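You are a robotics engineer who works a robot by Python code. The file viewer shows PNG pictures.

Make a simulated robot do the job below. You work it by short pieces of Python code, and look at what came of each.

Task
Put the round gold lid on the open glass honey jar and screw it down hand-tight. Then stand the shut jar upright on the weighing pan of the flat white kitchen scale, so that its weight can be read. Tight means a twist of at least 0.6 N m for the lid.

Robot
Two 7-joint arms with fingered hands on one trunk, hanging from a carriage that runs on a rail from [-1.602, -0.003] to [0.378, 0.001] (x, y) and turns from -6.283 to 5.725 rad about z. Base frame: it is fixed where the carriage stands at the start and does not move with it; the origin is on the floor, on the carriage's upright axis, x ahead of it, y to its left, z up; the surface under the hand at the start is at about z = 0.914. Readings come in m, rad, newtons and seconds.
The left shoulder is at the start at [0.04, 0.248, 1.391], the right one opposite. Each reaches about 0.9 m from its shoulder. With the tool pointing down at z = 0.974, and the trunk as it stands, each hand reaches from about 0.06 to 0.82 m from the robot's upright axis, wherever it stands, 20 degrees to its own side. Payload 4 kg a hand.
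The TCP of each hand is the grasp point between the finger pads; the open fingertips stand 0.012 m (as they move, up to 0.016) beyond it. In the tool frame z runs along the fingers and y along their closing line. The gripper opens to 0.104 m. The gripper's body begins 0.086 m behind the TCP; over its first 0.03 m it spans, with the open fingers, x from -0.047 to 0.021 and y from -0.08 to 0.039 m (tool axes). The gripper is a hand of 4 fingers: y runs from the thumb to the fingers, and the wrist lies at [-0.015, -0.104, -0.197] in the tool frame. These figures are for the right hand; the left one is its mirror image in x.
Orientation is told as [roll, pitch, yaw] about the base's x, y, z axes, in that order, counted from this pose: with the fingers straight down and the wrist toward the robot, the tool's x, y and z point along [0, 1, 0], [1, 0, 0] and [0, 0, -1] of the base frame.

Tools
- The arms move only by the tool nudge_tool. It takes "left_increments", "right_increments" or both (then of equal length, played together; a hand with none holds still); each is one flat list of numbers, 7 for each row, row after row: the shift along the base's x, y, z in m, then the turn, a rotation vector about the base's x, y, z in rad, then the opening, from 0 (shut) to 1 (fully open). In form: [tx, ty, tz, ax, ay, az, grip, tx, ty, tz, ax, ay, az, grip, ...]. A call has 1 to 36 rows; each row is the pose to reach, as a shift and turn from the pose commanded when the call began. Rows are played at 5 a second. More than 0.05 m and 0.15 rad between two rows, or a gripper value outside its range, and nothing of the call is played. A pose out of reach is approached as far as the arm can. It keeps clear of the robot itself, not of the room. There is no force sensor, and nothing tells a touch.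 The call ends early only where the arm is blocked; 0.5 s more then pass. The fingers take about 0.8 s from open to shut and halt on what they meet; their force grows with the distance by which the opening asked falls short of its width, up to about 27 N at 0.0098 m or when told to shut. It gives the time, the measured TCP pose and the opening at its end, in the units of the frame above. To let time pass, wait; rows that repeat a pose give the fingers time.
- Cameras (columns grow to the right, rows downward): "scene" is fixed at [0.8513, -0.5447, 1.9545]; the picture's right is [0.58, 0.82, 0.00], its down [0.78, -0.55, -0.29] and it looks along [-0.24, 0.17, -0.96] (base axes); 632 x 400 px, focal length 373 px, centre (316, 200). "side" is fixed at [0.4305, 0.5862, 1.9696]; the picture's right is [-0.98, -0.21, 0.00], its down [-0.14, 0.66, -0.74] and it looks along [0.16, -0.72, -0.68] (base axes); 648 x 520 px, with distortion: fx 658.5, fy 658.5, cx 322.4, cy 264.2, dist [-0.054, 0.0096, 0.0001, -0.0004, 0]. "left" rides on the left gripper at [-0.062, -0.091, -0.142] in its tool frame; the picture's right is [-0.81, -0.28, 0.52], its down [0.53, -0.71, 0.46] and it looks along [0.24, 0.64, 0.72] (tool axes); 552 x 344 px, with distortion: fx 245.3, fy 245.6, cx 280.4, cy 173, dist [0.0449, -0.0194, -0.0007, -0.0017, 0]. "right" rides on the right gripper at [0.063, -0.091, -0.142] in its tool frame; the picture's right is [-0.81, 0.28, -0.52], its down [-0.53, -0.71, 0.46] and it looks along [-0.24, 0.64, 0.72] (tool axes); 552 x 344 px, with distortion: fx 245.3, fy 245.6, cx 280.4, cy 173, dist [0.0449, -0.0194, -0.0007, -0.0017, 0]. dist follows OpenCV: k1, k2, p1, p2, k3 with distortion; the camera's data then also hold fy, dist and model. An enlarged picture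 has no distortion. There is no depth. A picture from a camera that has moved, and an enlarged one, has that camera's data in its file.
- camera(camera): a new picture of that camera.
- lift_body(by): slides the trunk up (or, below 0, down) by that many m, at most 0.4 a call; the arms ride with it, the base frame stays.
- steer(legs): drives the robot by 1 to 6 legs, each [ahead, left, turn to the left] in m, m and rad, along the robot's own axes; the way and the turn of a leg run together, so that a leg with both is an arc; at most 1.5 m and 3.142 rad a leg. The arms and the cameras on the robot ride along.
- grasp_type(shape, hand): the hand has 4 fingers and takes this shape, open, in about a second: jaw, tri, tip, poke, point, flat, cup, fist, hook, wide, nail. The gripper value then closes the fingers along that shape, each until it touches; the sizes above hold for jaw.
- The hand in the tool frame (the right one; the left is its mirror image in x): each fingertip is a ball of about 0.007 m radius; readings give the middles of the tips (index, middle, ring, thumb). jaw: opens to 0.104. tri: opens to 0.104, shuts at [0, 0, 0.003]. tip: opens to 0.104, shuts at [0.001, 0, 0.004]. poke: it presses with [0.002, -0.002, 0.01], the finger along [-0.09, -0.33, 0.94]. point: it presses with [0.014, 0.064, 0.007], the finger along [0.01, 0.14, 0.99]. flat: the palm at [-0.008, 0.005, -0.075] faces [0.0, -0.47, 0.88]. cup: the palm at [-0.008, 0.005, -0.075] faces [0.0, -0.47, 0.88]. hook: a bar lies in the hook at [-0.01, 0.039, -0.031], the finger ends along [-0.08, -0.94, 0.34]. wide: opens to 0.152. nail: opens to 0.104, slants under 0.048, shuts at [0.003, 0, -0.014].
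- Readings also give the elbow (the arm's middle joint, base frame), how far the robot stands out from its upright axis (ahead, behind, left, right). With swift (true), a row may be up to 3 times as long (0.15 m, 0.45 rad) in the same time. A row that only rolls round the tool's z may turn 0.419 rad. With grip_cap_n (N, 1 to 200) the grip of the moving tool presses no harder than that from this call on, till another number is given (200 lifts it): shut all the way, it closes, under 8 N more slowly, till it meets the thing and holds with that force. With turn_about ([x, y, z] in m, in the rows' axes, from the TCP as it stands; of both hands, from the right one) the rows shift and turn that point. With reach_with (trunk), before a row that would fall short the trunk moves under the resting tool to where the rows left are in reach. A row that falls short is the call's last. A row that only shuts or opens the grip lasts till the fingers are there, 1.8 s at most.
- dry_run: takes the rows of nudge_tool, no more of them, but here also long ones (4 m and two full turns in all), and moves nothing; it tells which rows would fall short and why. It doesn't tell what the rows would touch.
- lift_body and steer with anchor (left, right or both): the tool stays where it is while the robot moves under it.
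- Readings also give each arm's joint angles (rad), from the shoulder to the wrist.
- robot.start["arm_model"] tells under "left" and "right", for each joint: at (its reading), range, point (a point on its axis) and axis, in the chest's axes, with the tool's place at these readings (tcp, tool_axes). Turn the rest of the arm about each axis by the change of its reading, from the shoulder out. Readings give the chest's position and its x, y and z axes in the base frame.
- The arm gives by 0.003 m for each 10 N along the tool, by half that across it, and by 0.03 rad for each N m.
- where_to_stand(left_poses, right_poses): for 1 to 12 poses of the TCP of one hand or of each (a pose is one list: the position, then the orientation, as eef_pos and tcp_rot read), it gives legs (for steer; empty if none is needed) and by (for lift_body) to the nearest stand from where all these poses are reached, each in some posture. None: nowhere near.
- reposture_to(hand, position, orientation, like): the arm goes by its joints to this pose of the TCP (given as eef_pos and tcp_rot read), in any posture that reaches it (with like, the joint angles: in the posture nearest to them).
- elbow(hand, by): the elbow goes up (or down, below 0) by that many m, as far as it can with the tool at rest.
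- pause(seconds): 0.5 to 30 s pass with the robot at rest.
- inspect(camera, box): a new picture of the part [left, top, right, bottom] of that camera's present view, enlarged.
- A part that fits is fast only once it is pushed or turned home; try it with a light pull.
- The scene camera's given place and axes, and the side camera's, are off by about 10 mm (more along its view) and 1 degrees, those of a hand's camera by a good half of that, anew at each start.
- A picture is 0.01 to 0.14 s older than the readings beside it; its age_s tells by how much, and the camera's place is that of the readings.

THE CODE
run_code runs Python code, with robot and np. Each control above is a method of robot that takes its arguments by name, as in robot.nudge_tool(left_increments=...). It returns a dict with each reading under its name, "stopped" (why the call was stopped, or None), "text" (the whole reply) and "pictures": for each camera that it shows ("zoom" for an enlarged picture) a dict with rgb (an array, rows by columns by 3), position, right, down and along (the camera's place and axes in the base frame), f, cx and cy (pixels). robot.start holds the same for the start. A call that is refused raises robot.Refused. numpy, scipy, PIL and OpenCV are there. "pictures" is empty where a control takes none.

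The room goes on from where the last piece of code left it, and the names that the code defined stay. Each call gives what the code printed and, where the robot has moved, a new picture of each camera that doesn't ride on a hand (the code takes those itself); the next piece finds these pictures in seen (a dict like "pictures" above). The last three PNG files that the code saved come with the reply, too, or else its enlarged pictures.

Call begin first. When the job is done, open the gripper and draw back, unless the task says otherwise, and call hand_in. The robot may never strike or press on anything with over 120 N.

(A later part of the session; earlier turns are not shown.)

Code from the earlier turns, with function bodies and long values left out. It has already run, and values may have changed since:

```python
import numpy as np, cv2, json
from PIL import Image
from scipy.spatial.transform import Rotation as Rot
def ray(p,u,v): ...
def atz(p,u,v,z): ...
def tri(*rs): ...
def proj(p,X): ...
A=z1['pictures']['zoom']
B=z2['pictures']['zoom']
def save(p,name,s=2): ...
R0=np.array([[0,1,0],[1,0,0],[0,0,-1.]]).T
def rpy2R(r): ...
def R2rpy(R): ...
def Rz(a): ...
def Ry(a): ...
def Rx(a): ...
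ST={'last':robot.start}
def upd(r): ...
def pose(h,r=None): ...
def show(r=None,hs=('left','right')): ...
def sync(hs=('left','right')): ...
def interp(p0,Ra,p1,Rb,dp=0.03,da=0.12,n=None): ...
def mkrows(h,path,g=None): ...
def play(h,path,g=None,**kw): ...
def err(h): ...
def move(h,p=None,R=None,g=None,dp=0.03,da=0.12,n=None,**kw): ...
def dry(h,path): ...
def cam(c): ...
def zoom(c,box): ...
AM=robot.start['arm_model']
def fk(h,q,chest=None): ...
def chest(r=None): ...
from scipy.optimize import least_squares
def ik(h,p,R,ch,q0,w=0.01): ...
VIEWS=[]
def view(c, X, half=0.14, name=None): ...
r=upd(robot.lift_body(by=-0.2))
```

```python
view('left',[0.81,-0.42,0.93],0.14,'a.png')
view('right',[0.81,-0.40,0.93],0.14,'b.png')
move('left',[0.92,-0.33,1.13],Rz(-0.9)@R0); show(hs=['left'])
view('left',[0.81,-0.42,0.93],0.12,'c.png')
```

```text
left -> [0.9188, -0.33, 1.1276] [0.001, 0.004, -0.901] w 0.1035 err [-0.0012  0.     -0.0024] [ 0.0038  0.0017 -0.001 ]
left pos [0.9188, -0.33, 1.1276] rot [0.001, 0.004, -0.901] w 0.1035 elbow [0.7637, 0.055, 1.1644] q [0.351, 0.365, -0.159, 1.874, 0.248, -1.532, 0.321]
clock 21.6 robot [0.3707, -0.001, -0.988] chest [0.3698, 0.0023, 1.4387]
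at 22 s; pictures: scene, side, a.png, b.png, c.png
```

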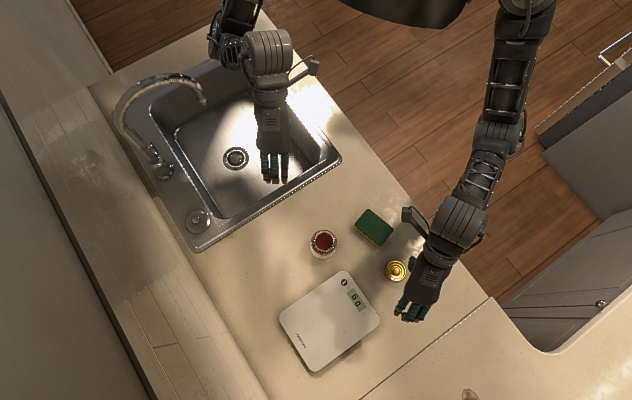

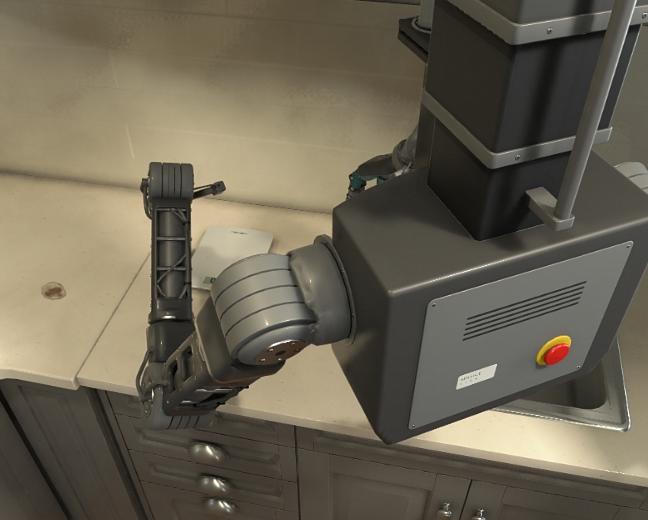

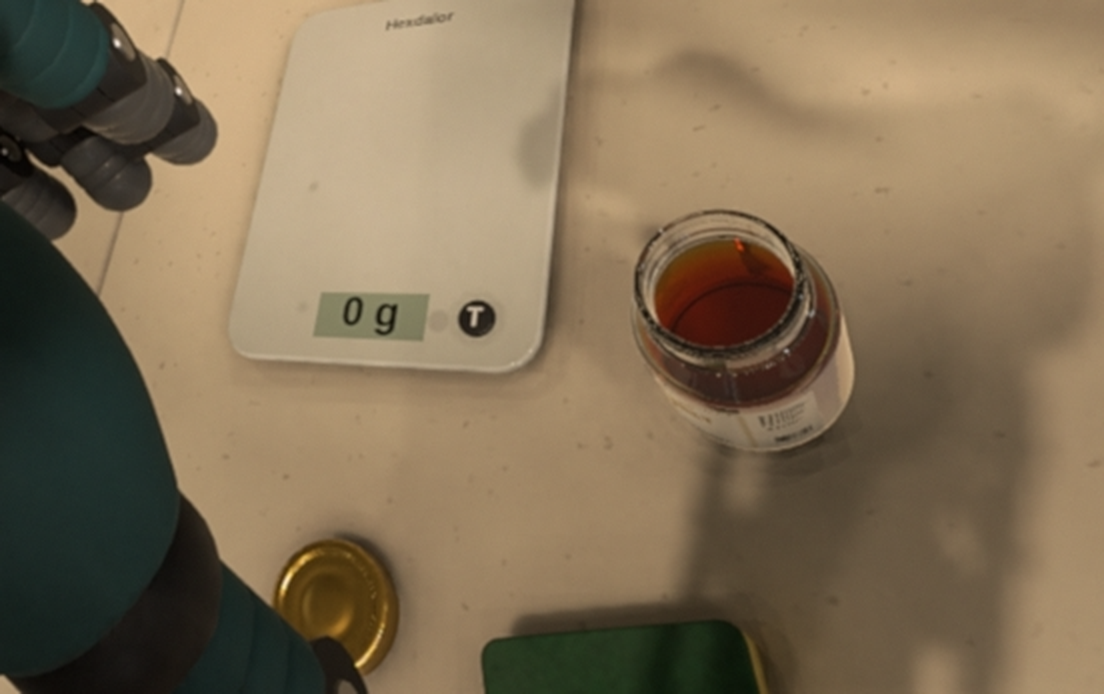

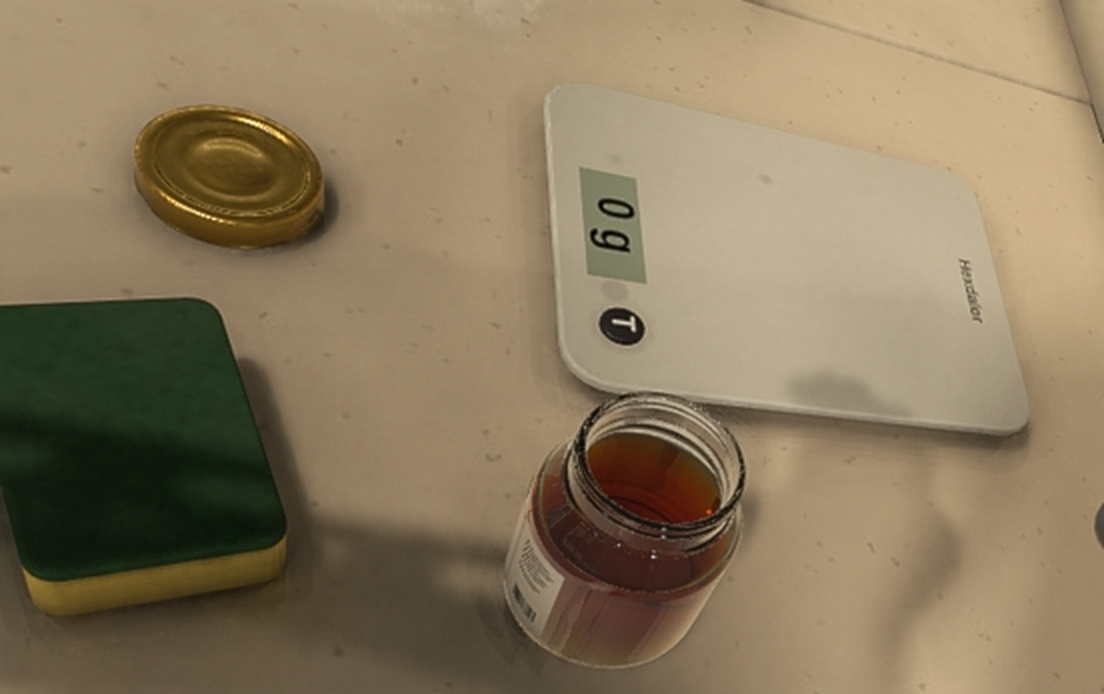

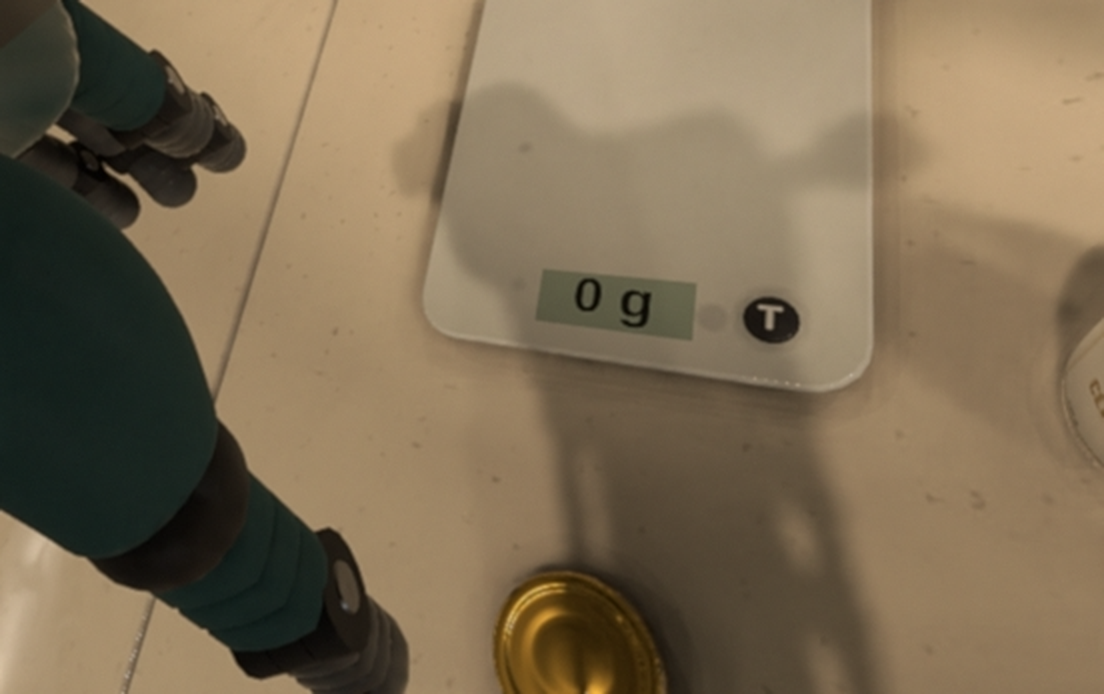

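```python
move('left',[0.90,-0.36,1.12],Rz(-1.75)@R0); show(hs=['left'])
view('left',[0.80,-0.40,0.93],0.13,'a.png')
move('left',[0.80,-0.30,1.12],Rz(-0.1)@R0); show(hs=['left'])
view('left',[0.82,-0.40,0.93],0.13,'b.png')
move('left',[0.80,-0.33,1.11],Rz(-0.9)@R0); show(hs=['left'])
view('left',[0.79,-0.42,0.95],0.11,'c.png')
```

```text
left -> [0.899, -0.3613, 1.119] [0.002, -0.002, -1.751] w 0.1035 err [-0.001  -0.0013 -0.001 ] [-0.0023 -0.0016 -0.001 ]
left pos [0.899, -0.3613, 1.119] rot [0.002, -0.002, -1.751] w 0.1035 elbow [0.8024, 0.0473, 1.1924] q [0.485, 0.461, -0.208, 1.632, 0.867, -1.435, -0.48]
clock 23.6 robot [0.3707, -0.001, -0.988] chest [0.3698, 0.0022, 1.4387]
left -> [0.7987, -0.3002, 1.1188] [-0.001, -0.001, -0.096] w 0.1035 err [-0.0013 -0.0002 -0.0012] [-0.0011 -0.0009  0.004 ]
left pos [0.7987, -0.3002, 1.1188] rot [-0.001, -0.001, -0.096] w 0.1035 elbow [0.6851, 0.025, 1.1326] q [0.271, 0.131, -0.445, 2.032, -0.436, -2.007, 1.087]
clock 26.9 robot [0.3707, -0.001, -0.988] chest [0.3693, 0.001, 1.4362]
left -> [0.8003, -0.3301, 1.1089] [0.007, -0.001, -0.902] w 0.1035 err [ 0.0003 -0.0001 -0.0011] [ 0.0036 -0.0061 -0.002 ]
left pos [0.8003, -0.3301, 1.1089] rot [0.007, -0.001, -0.902] w 0.1035 elbow [0.7385, 0.0745, 1.1429] q [0.241, 0.337, -0.387, 2.08, 0.086, -1.604, 0.555]
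clock 28.6 robot [0.3707, -0.001, -0.988] chest [0.3694, 0.001, 1.4366]
at 29 s; pictures: scene, side, a.png, b.png, c.png
```

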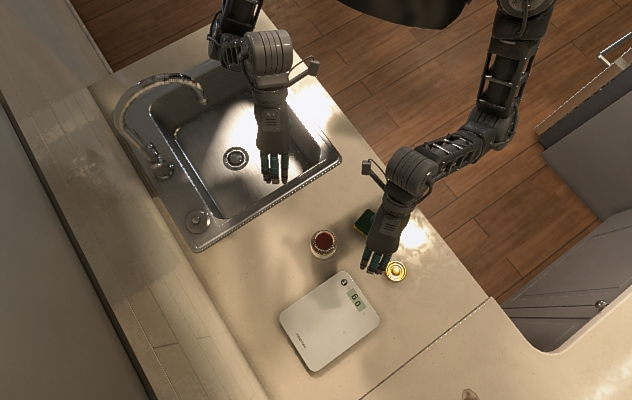

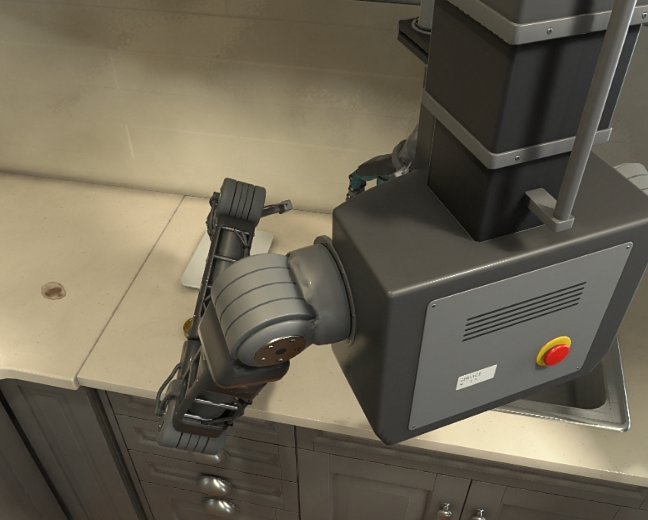

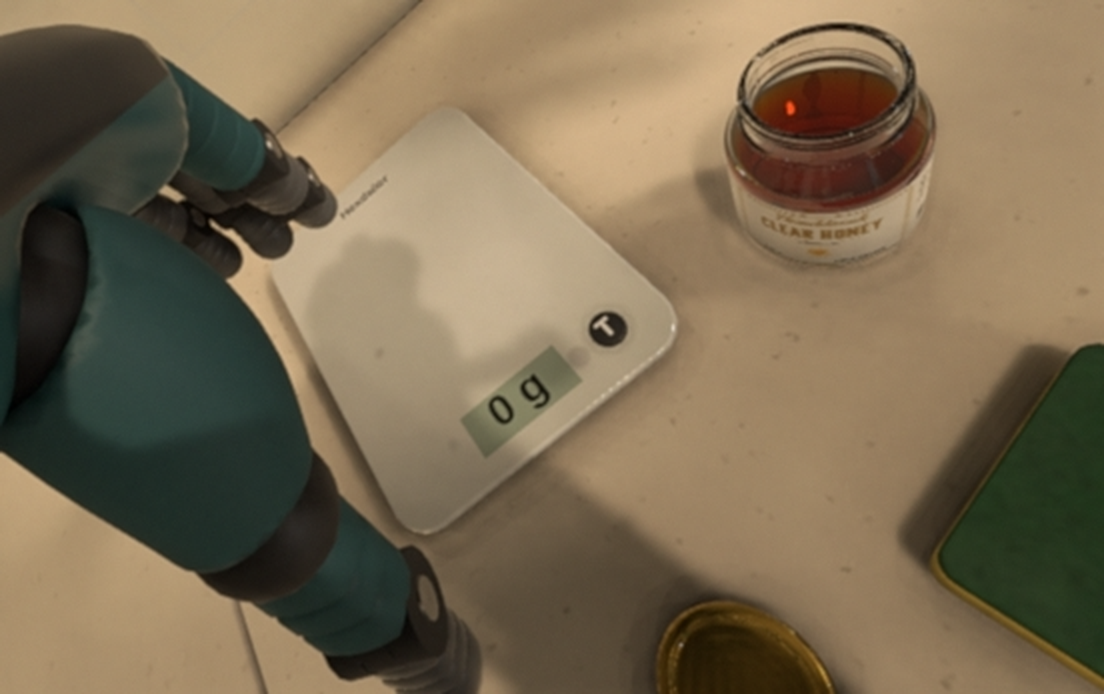

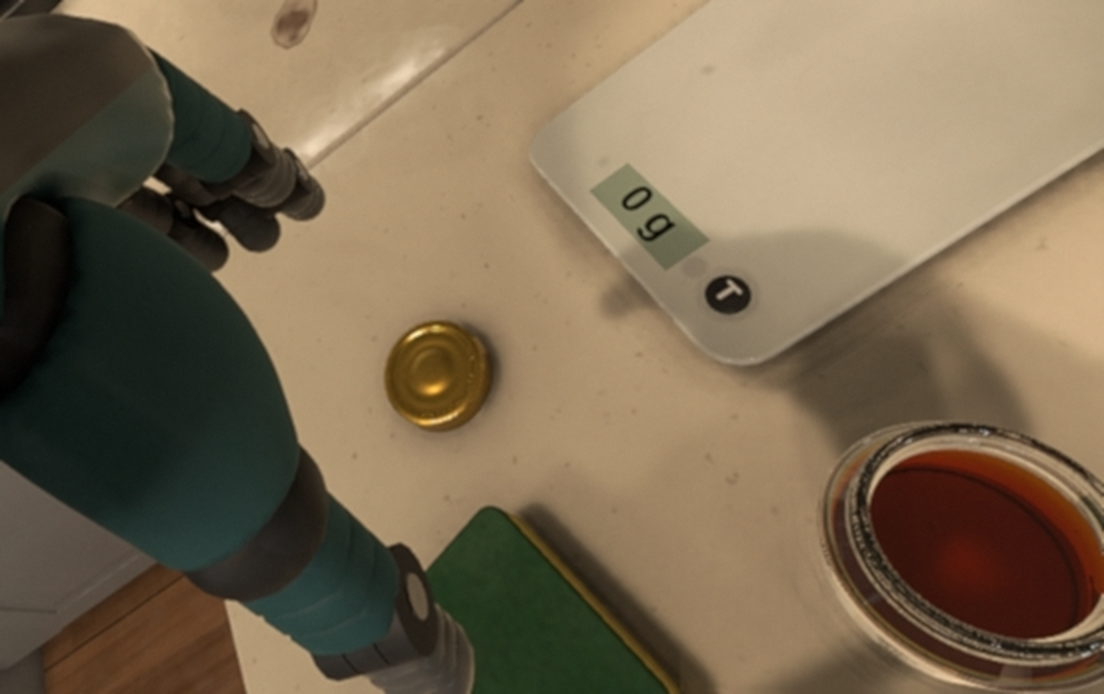

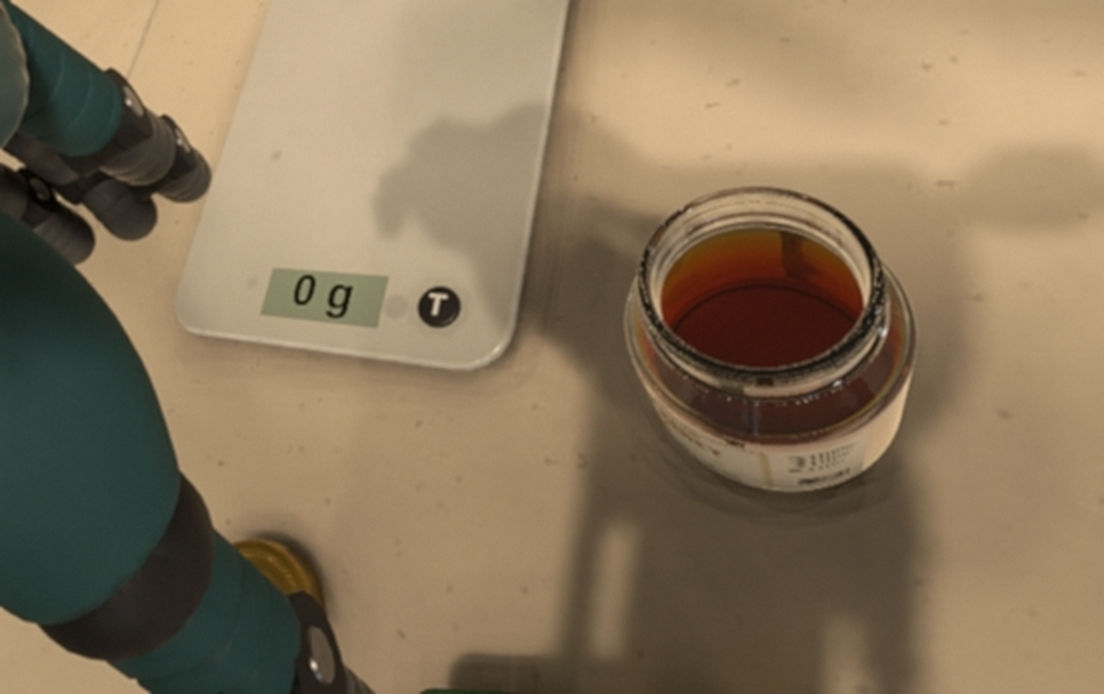

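```python
OB=[
dict(D1=(315,317),D2=(320,273),D3=(429,280),D4=(425,327),T=(476,308),SP=(304,165),K1=(603,429),K2=(850,205),K3=(679,132)),
dict(D1=(116,111),D2=(193,102),D3=(247,218),D4=(170,231),T=(232,274),SP=(361,49)),
dict(D1=(313,336),D2=(321,292),D3=(430,294),D4=(423,341),T=(476,318),SP=(313,186),K2=(882,190),K3=(697,127)),
dict(D1=(579,167),D2=(636,178),D3=(647,284),D4=(588,274),T=(621,326),SP=(766,179),K1=(493,459)),
dict(D1=(536,320),D2=(543,268),D3=(697,282),D4=(692,340),T=(771,320),SP=(525,147),K1=(977,498),K3=(1070,101)),
dict(D1=(487,458),D2=(460,416),D3=(553,346),D4=(582,379),T=(607,328),SP=(379,353),K1=(796,336)),
dict(D1=(590,190),D2=(629,163),D3=(710,239),D4=(666,270),T=(728,295),SP=(708,69),K1=(733,456)),
dict(D1=(261,314),D2=(274,267),D3=(389,277),D4=(377,328),T=(438,306),SP=(275,155),K1=(550,462),K3=(712,105)),
]
obs=[(VIEWS[i],k,np.array(v)/2.) for i,o in enumerate(OB) for k,v in o.items()]
A=dict(A);A['cam']='scene';B=dict(B);B['cam']='side'
for k,v in dict(D3=(304,346),D4=(331,326),T=(297,307)).items(): obs.append((A,k,np.array(v,float)))
for k,v in dict(D1=(171,238),D2=(181,214),D3=(263,226),D4=(254,250),T=(292,242),SP=(187,154)).items(): obs.append((B,k,np.array(v,float)))
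CAL={c:np.zeros(6) for c in ('left','right','scene','side')}
def corr(p,c=None,cal=None,extra=None):
    c=c or p['cam']; x=(cal or CAL)[c]
    M=np.stack([p['right'],p['down'],p['along']],1); U,_,Vt=np.linalg.svd(M); M=U@Vt
    q=dict(p); q['position']=np.array(p['position'])+M@x[:3]
    M2=M@Rot.from_rotvec(x[3:]).as_matrix()
    if extra is not None:
        q['position']=q['position']+extra[:3]; M2=Rot.from_rotvec(extra[3:]).as_matrix()@M2
    q['right'],q['down'],q['along']=M2.T
    return q
def pj(p,X):
    X=np.atleast_2d(X)-p['position']; z=X@p['along']
    if 'dist' in p: return proj(p,X+p['position'])
    return np.stack([p['f']*(X@p['right'])/z+p['cx'],p.get('fy',p['f'])*(X@p['down'])/z+p['cy']],1)
def bundle(obs,verbose=True,ztab=True):
    names=sorted({o[1] for o in obs}); cams=list(CAL)
    vs=[]; 
    for o in obs:
        if not any(o[0] is v for v in vs): vs.append(o[0])
    vi=[[i for i,v in enumerate(vs) if v is o[0]][0] for o in obs]
    ni=[names.index(o[1]) for o in obs]
    X0=[]
    for n in names:
        rs=[ray(corr(o[0]),*o[2]) for o in obs if o[1]==n]
        X0.append(atz(corr([o for o in obs if o[1]==n][0][0]),*[o for o in obs if o[1]==n][0][2],0.914) if n[0]=='K' else tri(*rs)[0])
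    UV=np.array([o[2] for o in obs]); vi=np.array(vi); ni=np.array(ni)
    def un(x):
        return {c:x[6*i:6*i+6] for i,c in enumerate(cams)},x[24:24+6*len(vs)].reshape(-1,6),x[24+6*len(vs):].reshape(-1,3)
    def f(x,only=False):
        cal,ex,X=un(x); res=np.zeros_like(UV)
        for i,v in enumerate(vs):
            m=vi==i; res[m]=pj(corr(v,cal=cal,extra=ex[i]),X[ni[m]])-UV[m]
        if only: return res
        pr=[cal[c]/(np.r_[[.004]*3,[.007]*3] if c in('left','right') else np.r_[[.01]*3,[.015]*3]) for c in cams]
        pe=[ex[i]/(np.r_[[.0004]*3,[.001]*3] if v['cam'] in ('left','right') else 1e-5) for i,v in enumerate(vs)]
        pz=[(X[i,2]-0.914)/0.001 for i,n in enumerate(names) if n[0]=='K'] if ztab else []
        return np.r_[res.ravel()/0.5,np.concatenate(pr),np.concatenate(pe),pz]
    x0=np.r_[np.concatenate([CAL[c] for c in cams]),np.zeros(6*len(vs)),np.ravel(X0)]
    s=least_squares(f,x0,loss='soft_l1',f_scale=2,x_scale=1e-3,max_nfev=40)
    cal,ex,X=un(s.x); res=f(s.x,True)
    if verbose:
        for c in cams: print(c,cal[c])
        print('rms px',np.sqrt((res**2).mean()),'max',np.abs(res).max()); print('extra rms',np.sqrt((ex**2).mean(0)))
    return cal,dict(zip(names,X)),vs,ex,res
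cal,PT,vs,ex,res=bundle(obs,ztab=False); print(PT)
cal,PT,vs,ex,res=bundle(obs); print(PT)
CAL.update(cal)
```

```text
left [-0.0042 -0.0034  0.0107  0.0066  0.0054 -0.0037]
right [ 0.0086 -0.0022  0.0002  0.0045 -0.0058  0.0086]
scene [ 0.0099  0.0035  0.0404  0.0016  0.0144 -0.0023]
side [ 0.0012  0.0004 -0.0027  0.0005  0.0025  0.0063]
rms px 1.5612038733781335 max 14.66682738860618
extra rms [0.0001 0.0001 0.0001 0.0003 0.0004 0.0004]
{'D1': array([ 0.9189, -0.4012,  0.9338]), 'D2': array([ 0.919 , -0.4252,  0.9343]), 'D3': array([ 0.8591, -0.4252,  0.934 ]), 'D4': array([ 0.8587, -0.4011,  0.9346]), 'K1': array([ 0.7761, -0.3655,  0.9171]), 'K2': array([ 0.6725, -0.4834,  0.9133]), 'K3': array([ 0.7442, -0.5178,  0.9172]), 'SP': array([ 0.9373, -0.4875,  0.9337]), 'T': array([ 0.8335, -0.4129,  0.9356])}
left [-0.0028 -0.0023  0.0126  0.0065  0.0057 -0.0031]
right [ 0.0072 -0.0013  0.0015  0.0035 -0.0053  0.0085]
scene [ 0.0099  0.0037  0.0415  0.0013  0.0144 -0.002 ]
side [ 0.0009  0.001  -0.0022 -0.0006  0.0029  0.0066]
rms px 1.5652488549137016 max 14.705668711884073
extra rms [0.0001 0.0001 0.0001 0.0003 0.0004 0.0004]
{'D1': array([ 0.919 , -0.4013,  0.9309]), 'D2': array([ 0.9191, -0.4253,  0.9314]), 'D3': array([ 0.8592, -0.4253,  0.9312]), 'D4': array([ 0.8587, -0.4011,  0.9317]), 'K1': array([ 0.7761, -0.3655,  0.9142]), 'K2': array([ 0.6724, -0.4819,  0.9139]), 'K3': array([ 0.7441, -0.5179,  0.9142]), 'SP': array([ 0.9374, -0.4876,  0.9308]), 'T': array([ 0.8335, -0.4129,  0.9328])}
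at 29 s; pictures: none, as the robot has not moved
```

```python
for o,r_ in zip(obs,res):
    if np.abs(r_).max()>0.7: print([i for i,v in enumerate(vs) if v is o[0]],o[0]['cam'],o[1],o[2],r_)
for v in VIEWS[:3]: print({a:b for a,b in v.items() if a not in('rgb','full','tcp')},v['rgb'].shape)
```

```text
[5] left D2 [230. 208.] [0.0375 1.0527]
[5] left D3 [276.5 173. ] [-0.4516 -0.828 ]
[5] left D4 [291.  189.5] [0.9075 0.3832]
[5] left T [303.5 164. ] [0.8524 0.0024]
[5] left K1 [398. 168.] [-1.3029 -0.0207]
[6] left T [364.  147.5] [-0.3016 -1.0076]
[6] left K1 [366.5 228. ] [-0.3794  9.9499]
[7] left K1 [275. 231.] [14.7057 -0.5923]
[8] scene D3 [304. 346.] [ 0.3978 -0.8202]
[8] scene D4 [331. 326.] [-1.7796  0.105 ]
[9] side D2 [181. 214.] [0.9496 0.2517]
[9] side D4 [254. 250.] [-1.132  -0.4557]
{'position': array([ 0.6552, -0.2517,  1.5679]), 'right': array([-0.8268, -0.218 , -0.5185]), 'down': array([ 0.0507,  0.8892, -0.4547]), 'along': array([ 0.5602, -0.4023, -0.7241]), 'f': 602.3, 'cx': 26.0, 'cy': -5.0, 'age_s': 0.032, 'cam': 'left'} (347, 552, 3)
{'position': array([ 0.4315, -0.3752,  1.5648]), 'right': array([-0.5248, -0.6763,  0.5169]), 'down': array([-0.8375,  0.3017, -0.4555]), 'along': array([ 0.1522, -0.672 , -0.7248]), 'f': 680.1, 'cx': 758.8, 'cy': 201.5, 'age_s': 0.048, 'cam': 'right'} (347, 552, 3)
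{'position': array([ 0.6549, -0.2521,  1.3675]), 'right': array([-0.8277, -0.2169, -0.5175]), 'down': array([ 0.0524,  0.8883, -0.4563]), 'along': array([ 0.5586, -0.4048, -0.7239]), 'f': 501.7, 'cx': 118.2, 'cy': 83.5, 'age_s': 0.016, 'cam': 'left'} (347, 552, 3)
at 29 s; pictures: none, as the robot has not moved
```

```python
obs=[o for o,r_ in zip(obs,res) if np.abs(r_).max()<5]
cal,PT,vs,ex,res=bundle(obs); CAL.update(cal)
def rect(p,z,x0=0.60,x1=1.02,y0=-0.66,y1=-0.18,s=0.0005):
    xs=np.arange(x0,x1,s);ys=np.arange(y0,y1,s)
    Xg,Yg=np.meshgrid(xs,ys); X=np.stack([Xg.ravel(),Yg.ravel(),np.full(Xg.size,z)],1)
    uv=pj(p,X).astype(np.float32).reshape(Xg.shape+(2,))
    im=cv2.remap(p['rgb'],uv[...,0]-0.5,uv[...,1]-0.5,cv2.INTER_CUBIC,borderValue=0)
    return im,xs,ys
allv=VIEWS+[A,B]
def exof(v):
    for i,w in enumerate(vs):
        if w is v: return ex[i]
    return None
RI=[]
for v in allv:
    im,xs,ys=rect(corr(v,extra=exof(v)),0.914)
    g=im.astype(np.float32).mean(2)
    ok=(im[...,0].astype(int)-im[...,2]>22)&(im[...,0].astype(int)-im[...,2]<75)&(g>55)&(im[...,0].astype(int)-im[...,1]>8)
    ok=cv2.erode(ok.astype(np.uint8),np.ones((25,25)))>0
    lg=np.log(g+5); hp=cv2.GaussianBlur(lg,(0,0),1.6)-cv2.GaussianBlur(lg,(0,0),4.5)
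    RI.append((hp,ok))
num=sum(np.clip(h,-.04,.04)*o for h,o in RI); den=sum(o.astype(int) for h,o in RI); mean=num/np.maximum(den,1)*(den>=3)
from scipy.ndimage import minimum_filter
pk=np.argwhere((mean==minimum_filter(mean,21))&(mean<-0.009)); print(len(pk))
obs2=[]
for j,(iy,ix) in enumerate(pk):
    X=np.array([xs[ix],ys[iy],0.914])
    if 0.785<X[0]<0.985 and -0.65<X[1]<-0.38: continue
    cur=[]
    for v,(hp,ok) in zip(allv,RI):
        if not ok[iy,ix] or min(iy,ix)<8 or iy>len(ys)-9 or ix>len(xs)-9: continue
        w=hp[iy-6:iy+7,ix-6:ix+7]; a,b=np.unravel_index(w.argmin(),w.shape)
        if w.min()>-0.008 or w.min()<-0.07 or a in(0,1,11,12) or b in(0,1,11,12): continue
        da=0.5*(w[a-1,b]-w[a+1,b])/(w[a-1,b]-2*w[a,b]+w[a+1,b]); db=0.5*(w[a,b-1]-w[a,b+1])/(w[a,b-1]-2*w[a,b]+w[a,b+1])
        Y=X+np.array([(b-6+db)*.0005,(a-6+da)*.0005,0])
        cur.append((v,'K%03d'%(j+10),pj(corr(v,extra=exof(v)),Y)[0]))
    if len(cur)>=3: obs2+=cur
print(len(obs2),len({o[1] for o in obs2}))
import time;t=time.time()
cal,PT,vs,ex,res=bundle(obs+obs2); print(time.time()-t); print({k:v for k,v in PT.items() if k[0]!='K'}); print(np.percentile(np.abs(res),[50,90,99]))
Image.fromarray(np.clip(128+mean*5000,0,255).astype(np.uint8)[::-1]).save('a.png')
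```

```text
left [-0.0028 -0.003   0.0127  0.0059  0.0063 -0.0017]
right [ 0.0075 -0.0004  0.0005  0.0046 -0.0044  0.0085]
scene [ 0.0098  0.0036  0.042   0.0014  0.0142 -0.0018]
side [ 0.0007  0.0012 -0.0014 -0.0005  0.0033  0.0081]
rms px 0.3815572679592549 max 1.7622322088419082
extra rms [0.0001 0.0002 0.0001 0.0005 0.0004 0.0003]
305
630 114
left [-0.0012 -0.0038  0.014   0.0051  0.0039  0.0019]
right [ 0.0086 -0.0019 -0.0003  0.004  -0.0051  0.0061]
scene [ 0.0093 -0.0082  0.0402 -0.0095  0.0147  0.0003]
side [-0.0011 -0.0009 -0.0014 -0.0009  0.0043  0.0044]
rms px 0.2564886765570961 max 2.5872406454726047
extra rms [0.0002 0.0002 0.0003 0.0006 0.0007 0.0005]
17.446295738220215
{'D1': array([ 0.9182, -0.4013,  0.9325]), 'D2': array([ 0.9182, -0.4251,  0.933 ]), 'D3': array([ 0.8587, -0.4253,  0.9324]), 'D4': array([ 0.8584, -0.4012,  0.933 ]), 'SP': array([ 0.9364, -0.4872,  0.9323]), 'T': array([ 0.8332, -0.413 ,  0.934 ])}
[0.0866 0.3101 1.1591]
at 29 s; pictures: a.png
```

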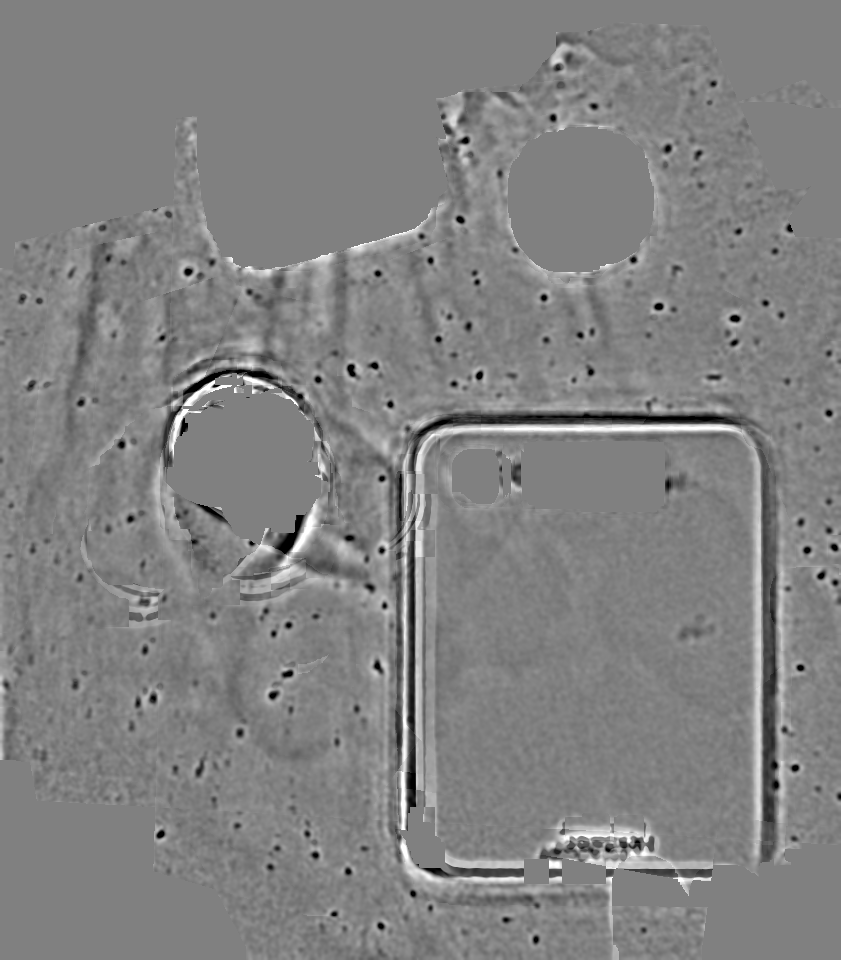

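```python
CAL.update(cal); OBS=obs+obs2
def draw(p,curves,name=None,s=2,cols=None,th=1):
    im=cv2.resize(p['rgb'],None,fx=s,fy=s,interpolation=cv2.INTER_CUBIC)
    for i,c in enumerate(curves):
        uv=pj(p,c)*s-0.5; col=(cols[i] if cols else [(0,255,0),(255,0,255),(0,255,255),(255,0,0),(0,0,255)][i%5])
        for a in uv:
            if np.all(np.abs(a)<1e4): cv2.circle(im,(int(round(a[0]*16)),int(round(a[1]*16))),int(14*th),col,-1,cv2.LINE_AA,4)
    if name: Image.fromarray(im).save(name)
    return im
def circ(c,r,n=48,R=np.eye(3)):
    t=np.linspace(0,2*np.pi,n,endpoint=False); return np.array(c)+(np.stack([r*np.cos(t),r*np.sin(t),0*t],1))@R.T
def ball(p,c,r):
    d=c-p['position']; d/=np.linalg.norm(d); a=np.cross(d,[0.3,0.5,0.8]);a/=np.linalg.norm(a);b=np.cross(d,a)
    return circ(c,r,24,np.stack([a,b,d],1))
def tips(h):
    p,R=pose(h); return np.array(ST['last'][h+'_fingertips'])@R.T+p
ims=[]
for h in ('left','right'):
    box=[180,100,380,344] if h=='left' else [190,100,390,344]
    z=dict(zoom(h,box)); z['cam']=h; zc=corr(z)
    im=draw(zc,[ball(zc,t,0.007) for t in tips(h)],cols=[(0,255,0)]*4)
    z0=dict(z); z0['rgb']=im; z0['f']=z['f']*2; z0['cx']=z['cx']*2; z0['cy']=z['cy']*2
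    draw(z0,[ball(z0,t,0.007) for t in tips(h)],h+'.png',s=1,cols=[(255,0,0)]*4)
```

```text
at 29 s; pictures: left.png, right.png
```

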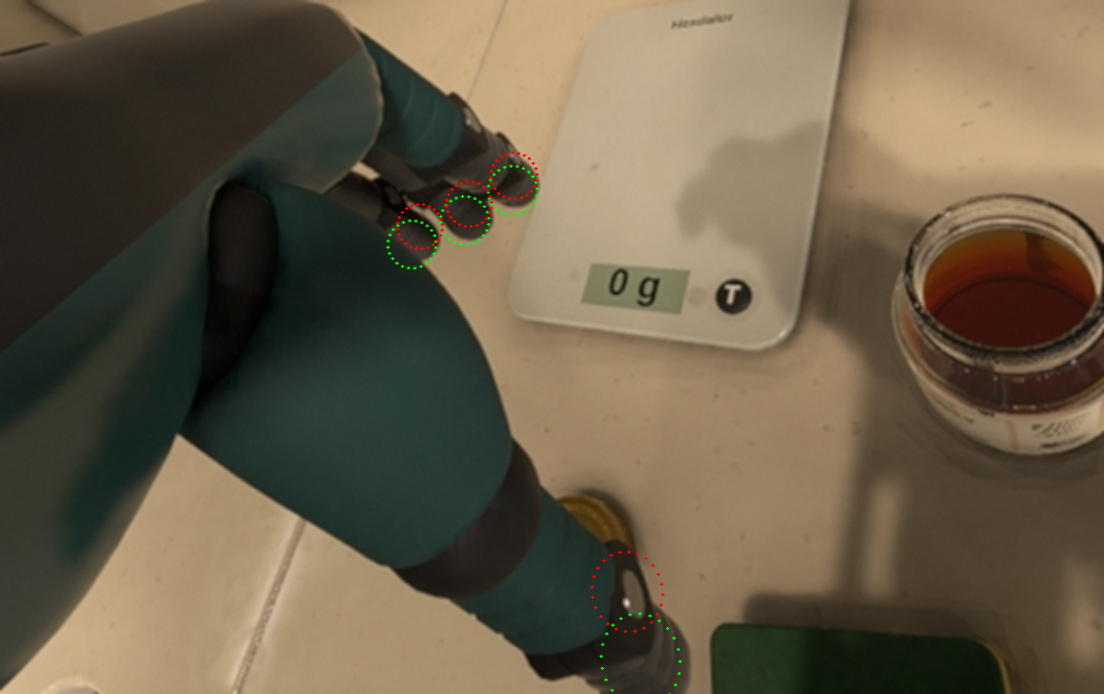

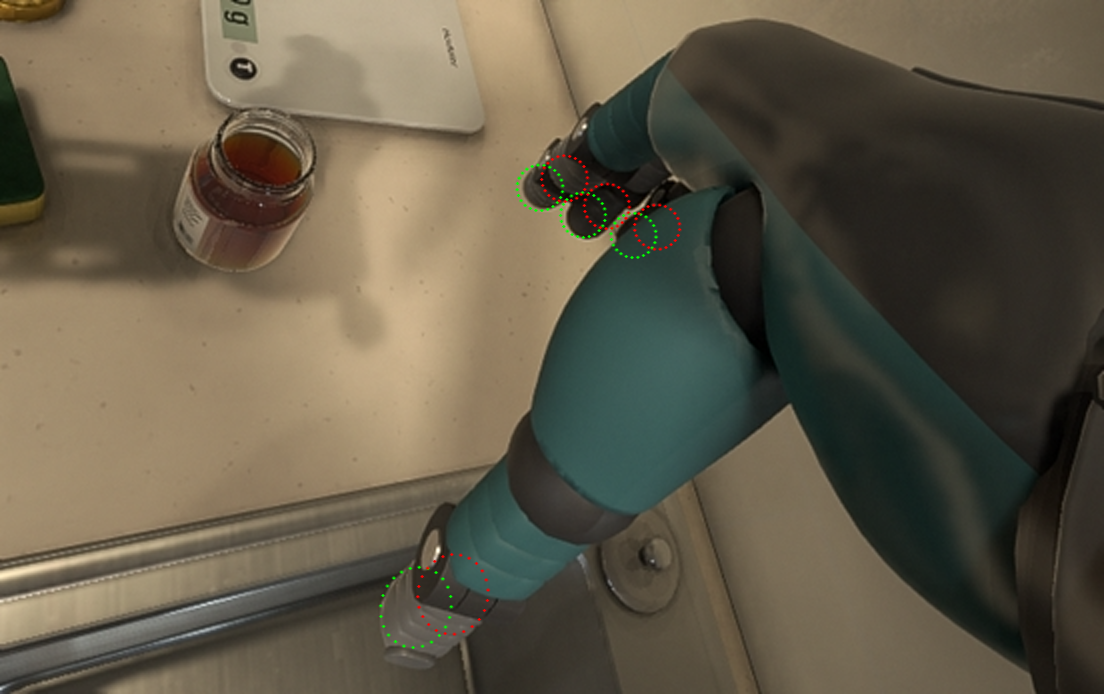

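```python
move('left',[0.84,-0.30,1.10],Rz(-1.0)@Ry(-0.5)@R0); show(hs=['left'])
view('left',[0.81,-0.38,0.93],0.12,'a.png')
move('left',[0.86,-0.33,1.12],Rz(-0.9)@Rx(-0.5)@R0); show(hs=['left'])
view('left',[0.81,-0.38,0.93],0.12,'b.png')
move('left',[0.87,-0.27,1.10],Rz(-0.6)@R0); show(hs=['left'])
view('left',[0.84,-0.35,0.93],0.10,'c.png')
```

```text
left -> [0.8402, -0.2988, 1.0999] [0.005, -0.5, -1.006] w 0.1035 err [ 0.0002  0.0012 -0.0001] [ 0.0024 -0.0037 -0.0036]
left pos [0.8402, -0.2988, 1.0999] rot [0.005, -0.5, -1.006] w 0.1035 elbow [0.7157, 0.2085, 1.1479] q [-0.182, 0.522, -0.253, 2.222, -0.152, -0.864, 0.649]
clock 30.1 robot [0.3707, -0.001, -0.988] chest [0.3693, 0.0008, 1.4366]
left -> [0.8603, -0.3311, 1.1192] [-0.496, 0.005, -0.897] w 0.1035 err [ 0.0003 -0.0011 -0.0008] [ 0.0064 -0.      0.003 ]
left pos [0.8603, -0.3311, 1.1192] rot [-0.496, 0.005, -0.897] w 0.1035 elbow [0.7867, 0.1416, 1.1713] q [0.169, 0.593, -0.155, 1.96, 0.752, -1.182, 0.627]
clock 31.7 robot [0.3707, -0.001, -0.988] chest [0.3693, 0.0009, 1.436]
left -> [0.8694, -0.2703, 1.1004] [0.0, -0.002, -0.599] w 0.1035 err [-0.0006 -0.0003  0.0004] [-0.0011 -0.0017  0.001 ]
left pos [0.8694, -0.2703, 1.1004] rot [0.0, -0.002, -0.599] w 0.1035 elbow [0.794, 0.1341, 1.1753] q [0.211, 0.623, -0.38, 2.119, 0.173, -1.613, 0.918]
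clock 33.1 robot [0.3707, -0.001, -0.988] chest [0.3693, 0.001, 1.436]
at 33 s; pictures: scene, side, a.png, b.png, c.png
```

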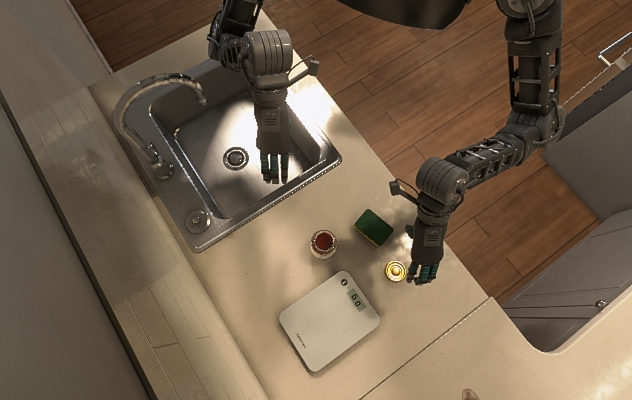

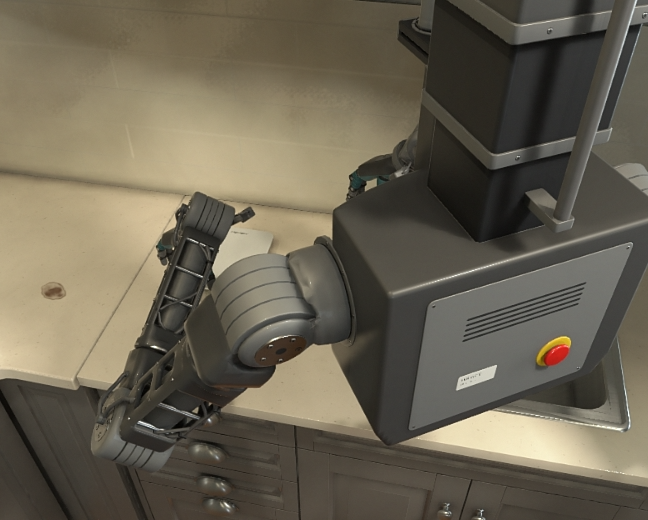

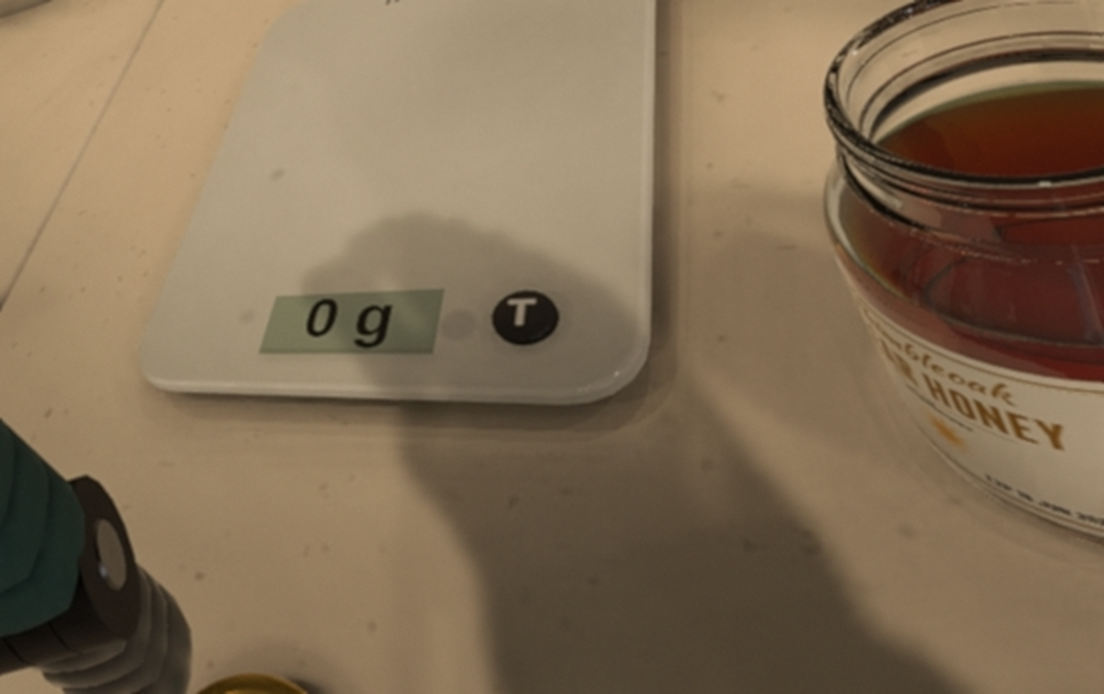

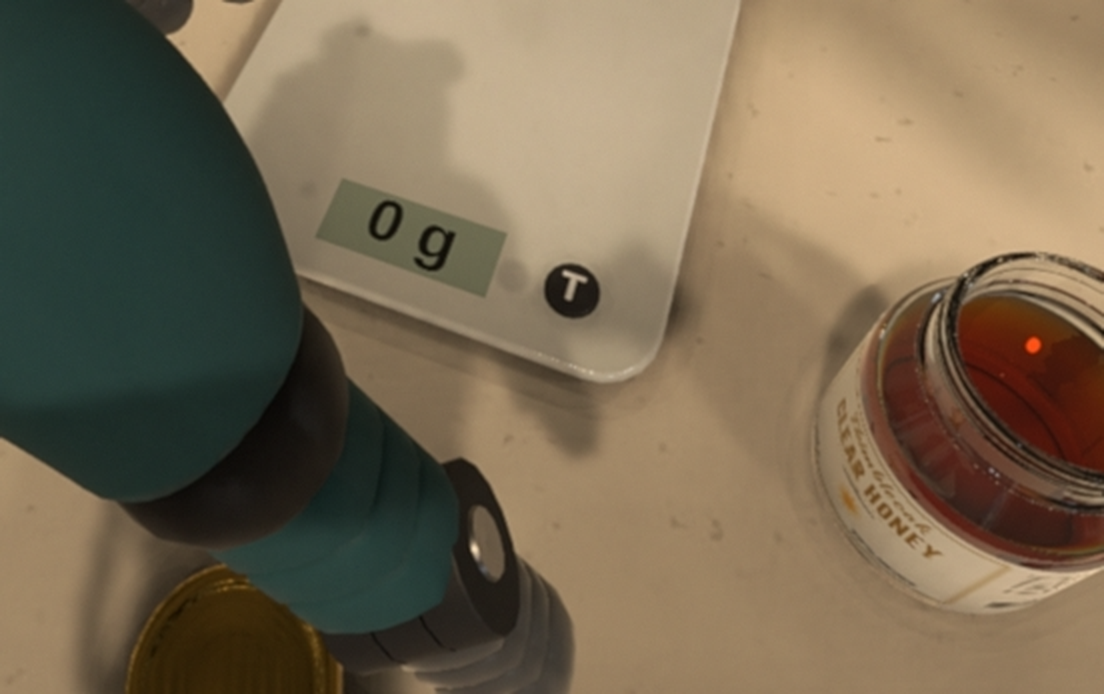

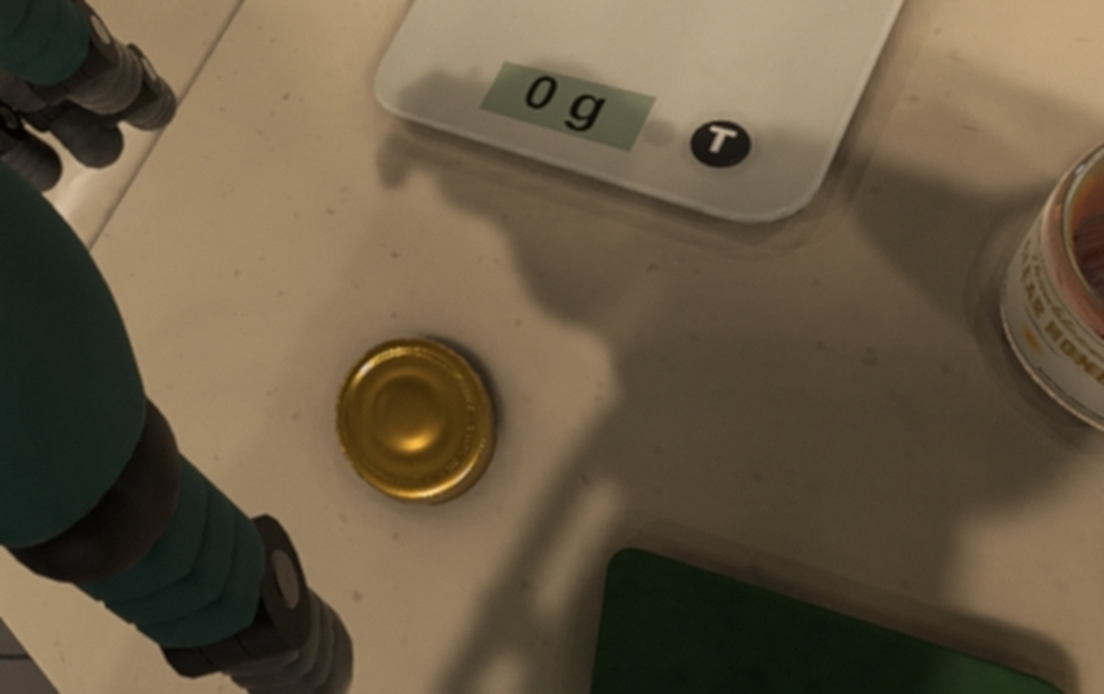

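```python
OB2={8:dict(D1=(259,353),D2=(276,296),D3=(444,289),D4=(434,353),T=(525,317),SP=(278,174),K1=(812,541)),
9:dict(D1=(316,236),D2=(342,179),D3=(507,233),D4=(486,297),T=(572,290),SP=(363,31),K1=(716,527)),
10:dict(D1=(480,108),D2=(504,61),D3=(656,97),D4=(630,151),T=(720,144),K1=(870,356))}
for i,o in OB2.items():
    for k,v in o.items(): OBS.append((VIEWS[i],k,np.array(v)/2.))
def specks(v,PT,e=None,win=6):
    pc=corr(v,extra=e); im,xs,ys=rect(pc,0.914)
    g=im.astype(np.float32).mean(2)
    ok=(im[...,0].astype(int)-im[...,2]>18)&(im[...,0].astype(int)-im[...,2]<75)&(g>50)&(im[...,0].astype(int)-im[...,1]>8)
    ok=cv2.erode(ok.astype(np.uint8),np.ones((25,25)))>0
    lg=np.log(g+5); hp=cv2.GaussianBlur(lg,(0,0),1.6)-cv2.GaussianBlur(lg,(0,0),4.5); out=[]
    for n,X in PT.items():
        if n[0]!='K' or len(n)<4: continue
        ix=int(round((X[0]-xs[0])/.0005)); iy=int(round((X[1]-ys[0])/.0005))
        if min(iy,ix)<win+2 or iy>len(ys)-win-3 or ix>len(xs)-win-3 or not ok[iy,ix]: continue
        w=hp[iy-win:iy+win+1,ix-win:ix+win+1]; a,b=np.unravel_index(w.argmin(),w.shape)
        if w.min()>-0.009 or w.min()<-0.07 or min(a,b)<2 or max(a,b)>2*win-2: continue
        da=0.5*(w[a-1,b]-w[a+1,b])/(w[a-1,b]-2*w[a,b]+w[a+1,b]); db=0.5*(w[a,b-1]-w[a,b+1])/(w[a,b-1]-2*w[a,b]+w[a,b+1])
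        Y=np.array([xs[ix]+(b-win+db)*.0005,ys[iy]+(a-win+da)*.0005,0.914])
        out.append((v,n,pj(pc,Y)[0]))
    return out
for i in (8,9,10):
    s=specks(VIEWS[i],PT); print(i,len(s)); OBS+=s
c2,P2,_,_,_=bundle(OBS,ztab=False); print('free table z',np.median([v[2] for k,v in P2.items() if k[0]=='K']))
cal,PT,vs,ex,res=bundle(OBS); CAL.update(cal); print({k:v for k,v in PT.items() if k[0]!='K'})
CV=[corr(v,extra=exof(v)) for v in VIEWS]
# rim outer outline points (2x pixel coordinates)
RIM={1:[(168,440),(275,366),(378,430),(270,501)],3:[(573,455),(650,393),(746,478),(680,531)],5:[(738,92),(840,23),(916,75),(825,143)],7:[(638,285),(760,186),(884,290),(760,381)],2:[(634,280),(720,210),(806,280),(720,358)]}
def cdist(p,c,r,uv,R=np.eye(3)):
    q=pj(p,circ(c,r,720,R)); cc=pj(p,np.array(c))[0]; out=[]
    for a in uv:
        d=np.linalg.norm(q-a,axis=1); j=d.argmin(); t=q[(j+1)%720]-q[j-1]; t/=np.linalg.norm(t); n=np.array([t[1],-t[0]])
        out.append((a-q[j])@n*np.sign((q[j]-cc)@n))
    return np.array(out)
s=least_squares(lambda x:np.concatenate([cdist(CV[i],x[:3],x[3],np.array(u)/2.) for i,u in RIM.items()]),[0.72,-0.41,1.01,0.026],x_scale=1e-3,diff_step=1e-5)
print('rim',s.x,s.fun); JAR=s.x[:3].copy(); RR=s.x[3]
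```

```text
8 15
9 17
10 50
left [-0.0021 -0.0043  0.0124  0.0049  0.0031  0.0003]
right [ 0.0094 -0.0029 -0.0017  0.0051 -0.0046  0.0048]
scene [ 0.0108 -0.0083  0.0377 -0.0088  0.013  -0.0003]
side [-0.0005 -0.0011 -0.0022  0.0003  0.0038  0.0031]
rms px 0.2668507421245359 max 2.5873870307182756
extra rms [0.0002 0.0002 0.0004 0.0005 0.0008 0.0008]
free table z 0.9164317401787451
left [-0.001  -0.0035  0.0139  0.0045  0.0031  0.0016]
right [ 0.0088 -0.0019 -0.0004  0.0044 -0.0053  0.0058]
scene [ 0.0103 -0.0086  0.0386 -0.0096  0.0134  0.0004]
side [-0.0002 -0.001  -0.0019 -0.0009  0.0037  0.0042]
rms px 0.2688293901256098 max 2.728289381597847
extra rms [0.0002 0.0003 0.0004 0.0008 0.0007 0.0007]
{'D1': array([ 0.9182, -0.4013,  0.9327]), 'D2': array([ 0.9186, -0.4251,  0.9328]), 'D3': array([ 0.8589, -0.4253,  0.9323]), 'D4': array([ 0.8584, -0.4013,  0.933 ]), 'SP': array([ 0.9365, -0.4872,  0.9323]), 'T': array([ 0.8333, -0.413 ,  0.9337])}
rim [ 0.7203 -0.402   1.0093  0.0268] [-0.5136 -0.1428  0.4669 -2.1245  1.6361 -0.4581  0.2245 -0.7204 -0.185  -0.019  -0.0702  0.5351 -0.5155  0.984  -0.0744 -0.1264 -0.5066 -0.2393  0.5739
  0.9931]
at 33 s; pictures: none, as the robot has not moved
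```

```python
from scipy.spatial import ConvexHull
def goldmask(p,c):
    hsv=cv2.cvtColor(cv2.GaussianBlur(p['rgb'],(0,0),0.7),cv2.COLOR_RGB2HSV)
    m=((hsv[...,1]>150)&(hsv[...,0]>10)&(hsv[...,0]<35)).astype(np.uint8)
    roi=np.zeros_like(m); cv2.fillConvexPoly(roi,cv2.convexHull(pj(p,np.r_[circ(c,0.04),circ(c+np.array([0,0,-0.015]),0.04)]).astype(np.int32)),1)
    m=m*roi; n,lab,st,_=cv2.connectedComponentsWithStats(m); m=(lab==1+st[1:,4].argmax())
    return np.argwhere(m)[:,::-1]+0.5
DIRS=np.stack([np.cos(np.linspace(0,2*np.pi,24,endpoint=False)),np.sin(np.linspace(0,2*np.pi,24,endpoint=False))])
LV=[0,3,6,10]
sup={i:(goldmask(CV[i],np.array([0.89,-0.28,0.928]))@DIRS).max(0)+0.3 for i in LV}
def f(x):
    pts=np.r_[circ([x[0],x[1],x[2]],x[3],180),circ([x[0],x[1],0.914],x[3],180)]
    return np.concatenate([(pj(CV[i],pts)@DIRS).max(0)-sup[i] for i in LV])
s=least_squares(f,[0.89,-0.28,0.928,0.028],x_scale=1e-3,loss='soft_l1'); print('lid',s.x,np.abs(s.fun).max(),s.fun.std()); LID=s.x.copy()
def model(): return [circ(JAR,RR),circ([JAR[0],JAR[1],0.916],0.035),circ([JAR[0],JAR[1],0.975],0.036),circ(LID[:3],LID[3]),circ([LID[0],LID[1],0.914],LID[3])]
draw(CV[3],model(),'a.png'); draw(CV[5],model(),'b.png'); draw(corr(B),model(),'c.png')
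```

```text
lid [ 0.8883 -0.279   0.926   0.0286] 1.7209023171850646 0.5209047415621623
at 33 s; pictures: a.png, b.png, c.png
```

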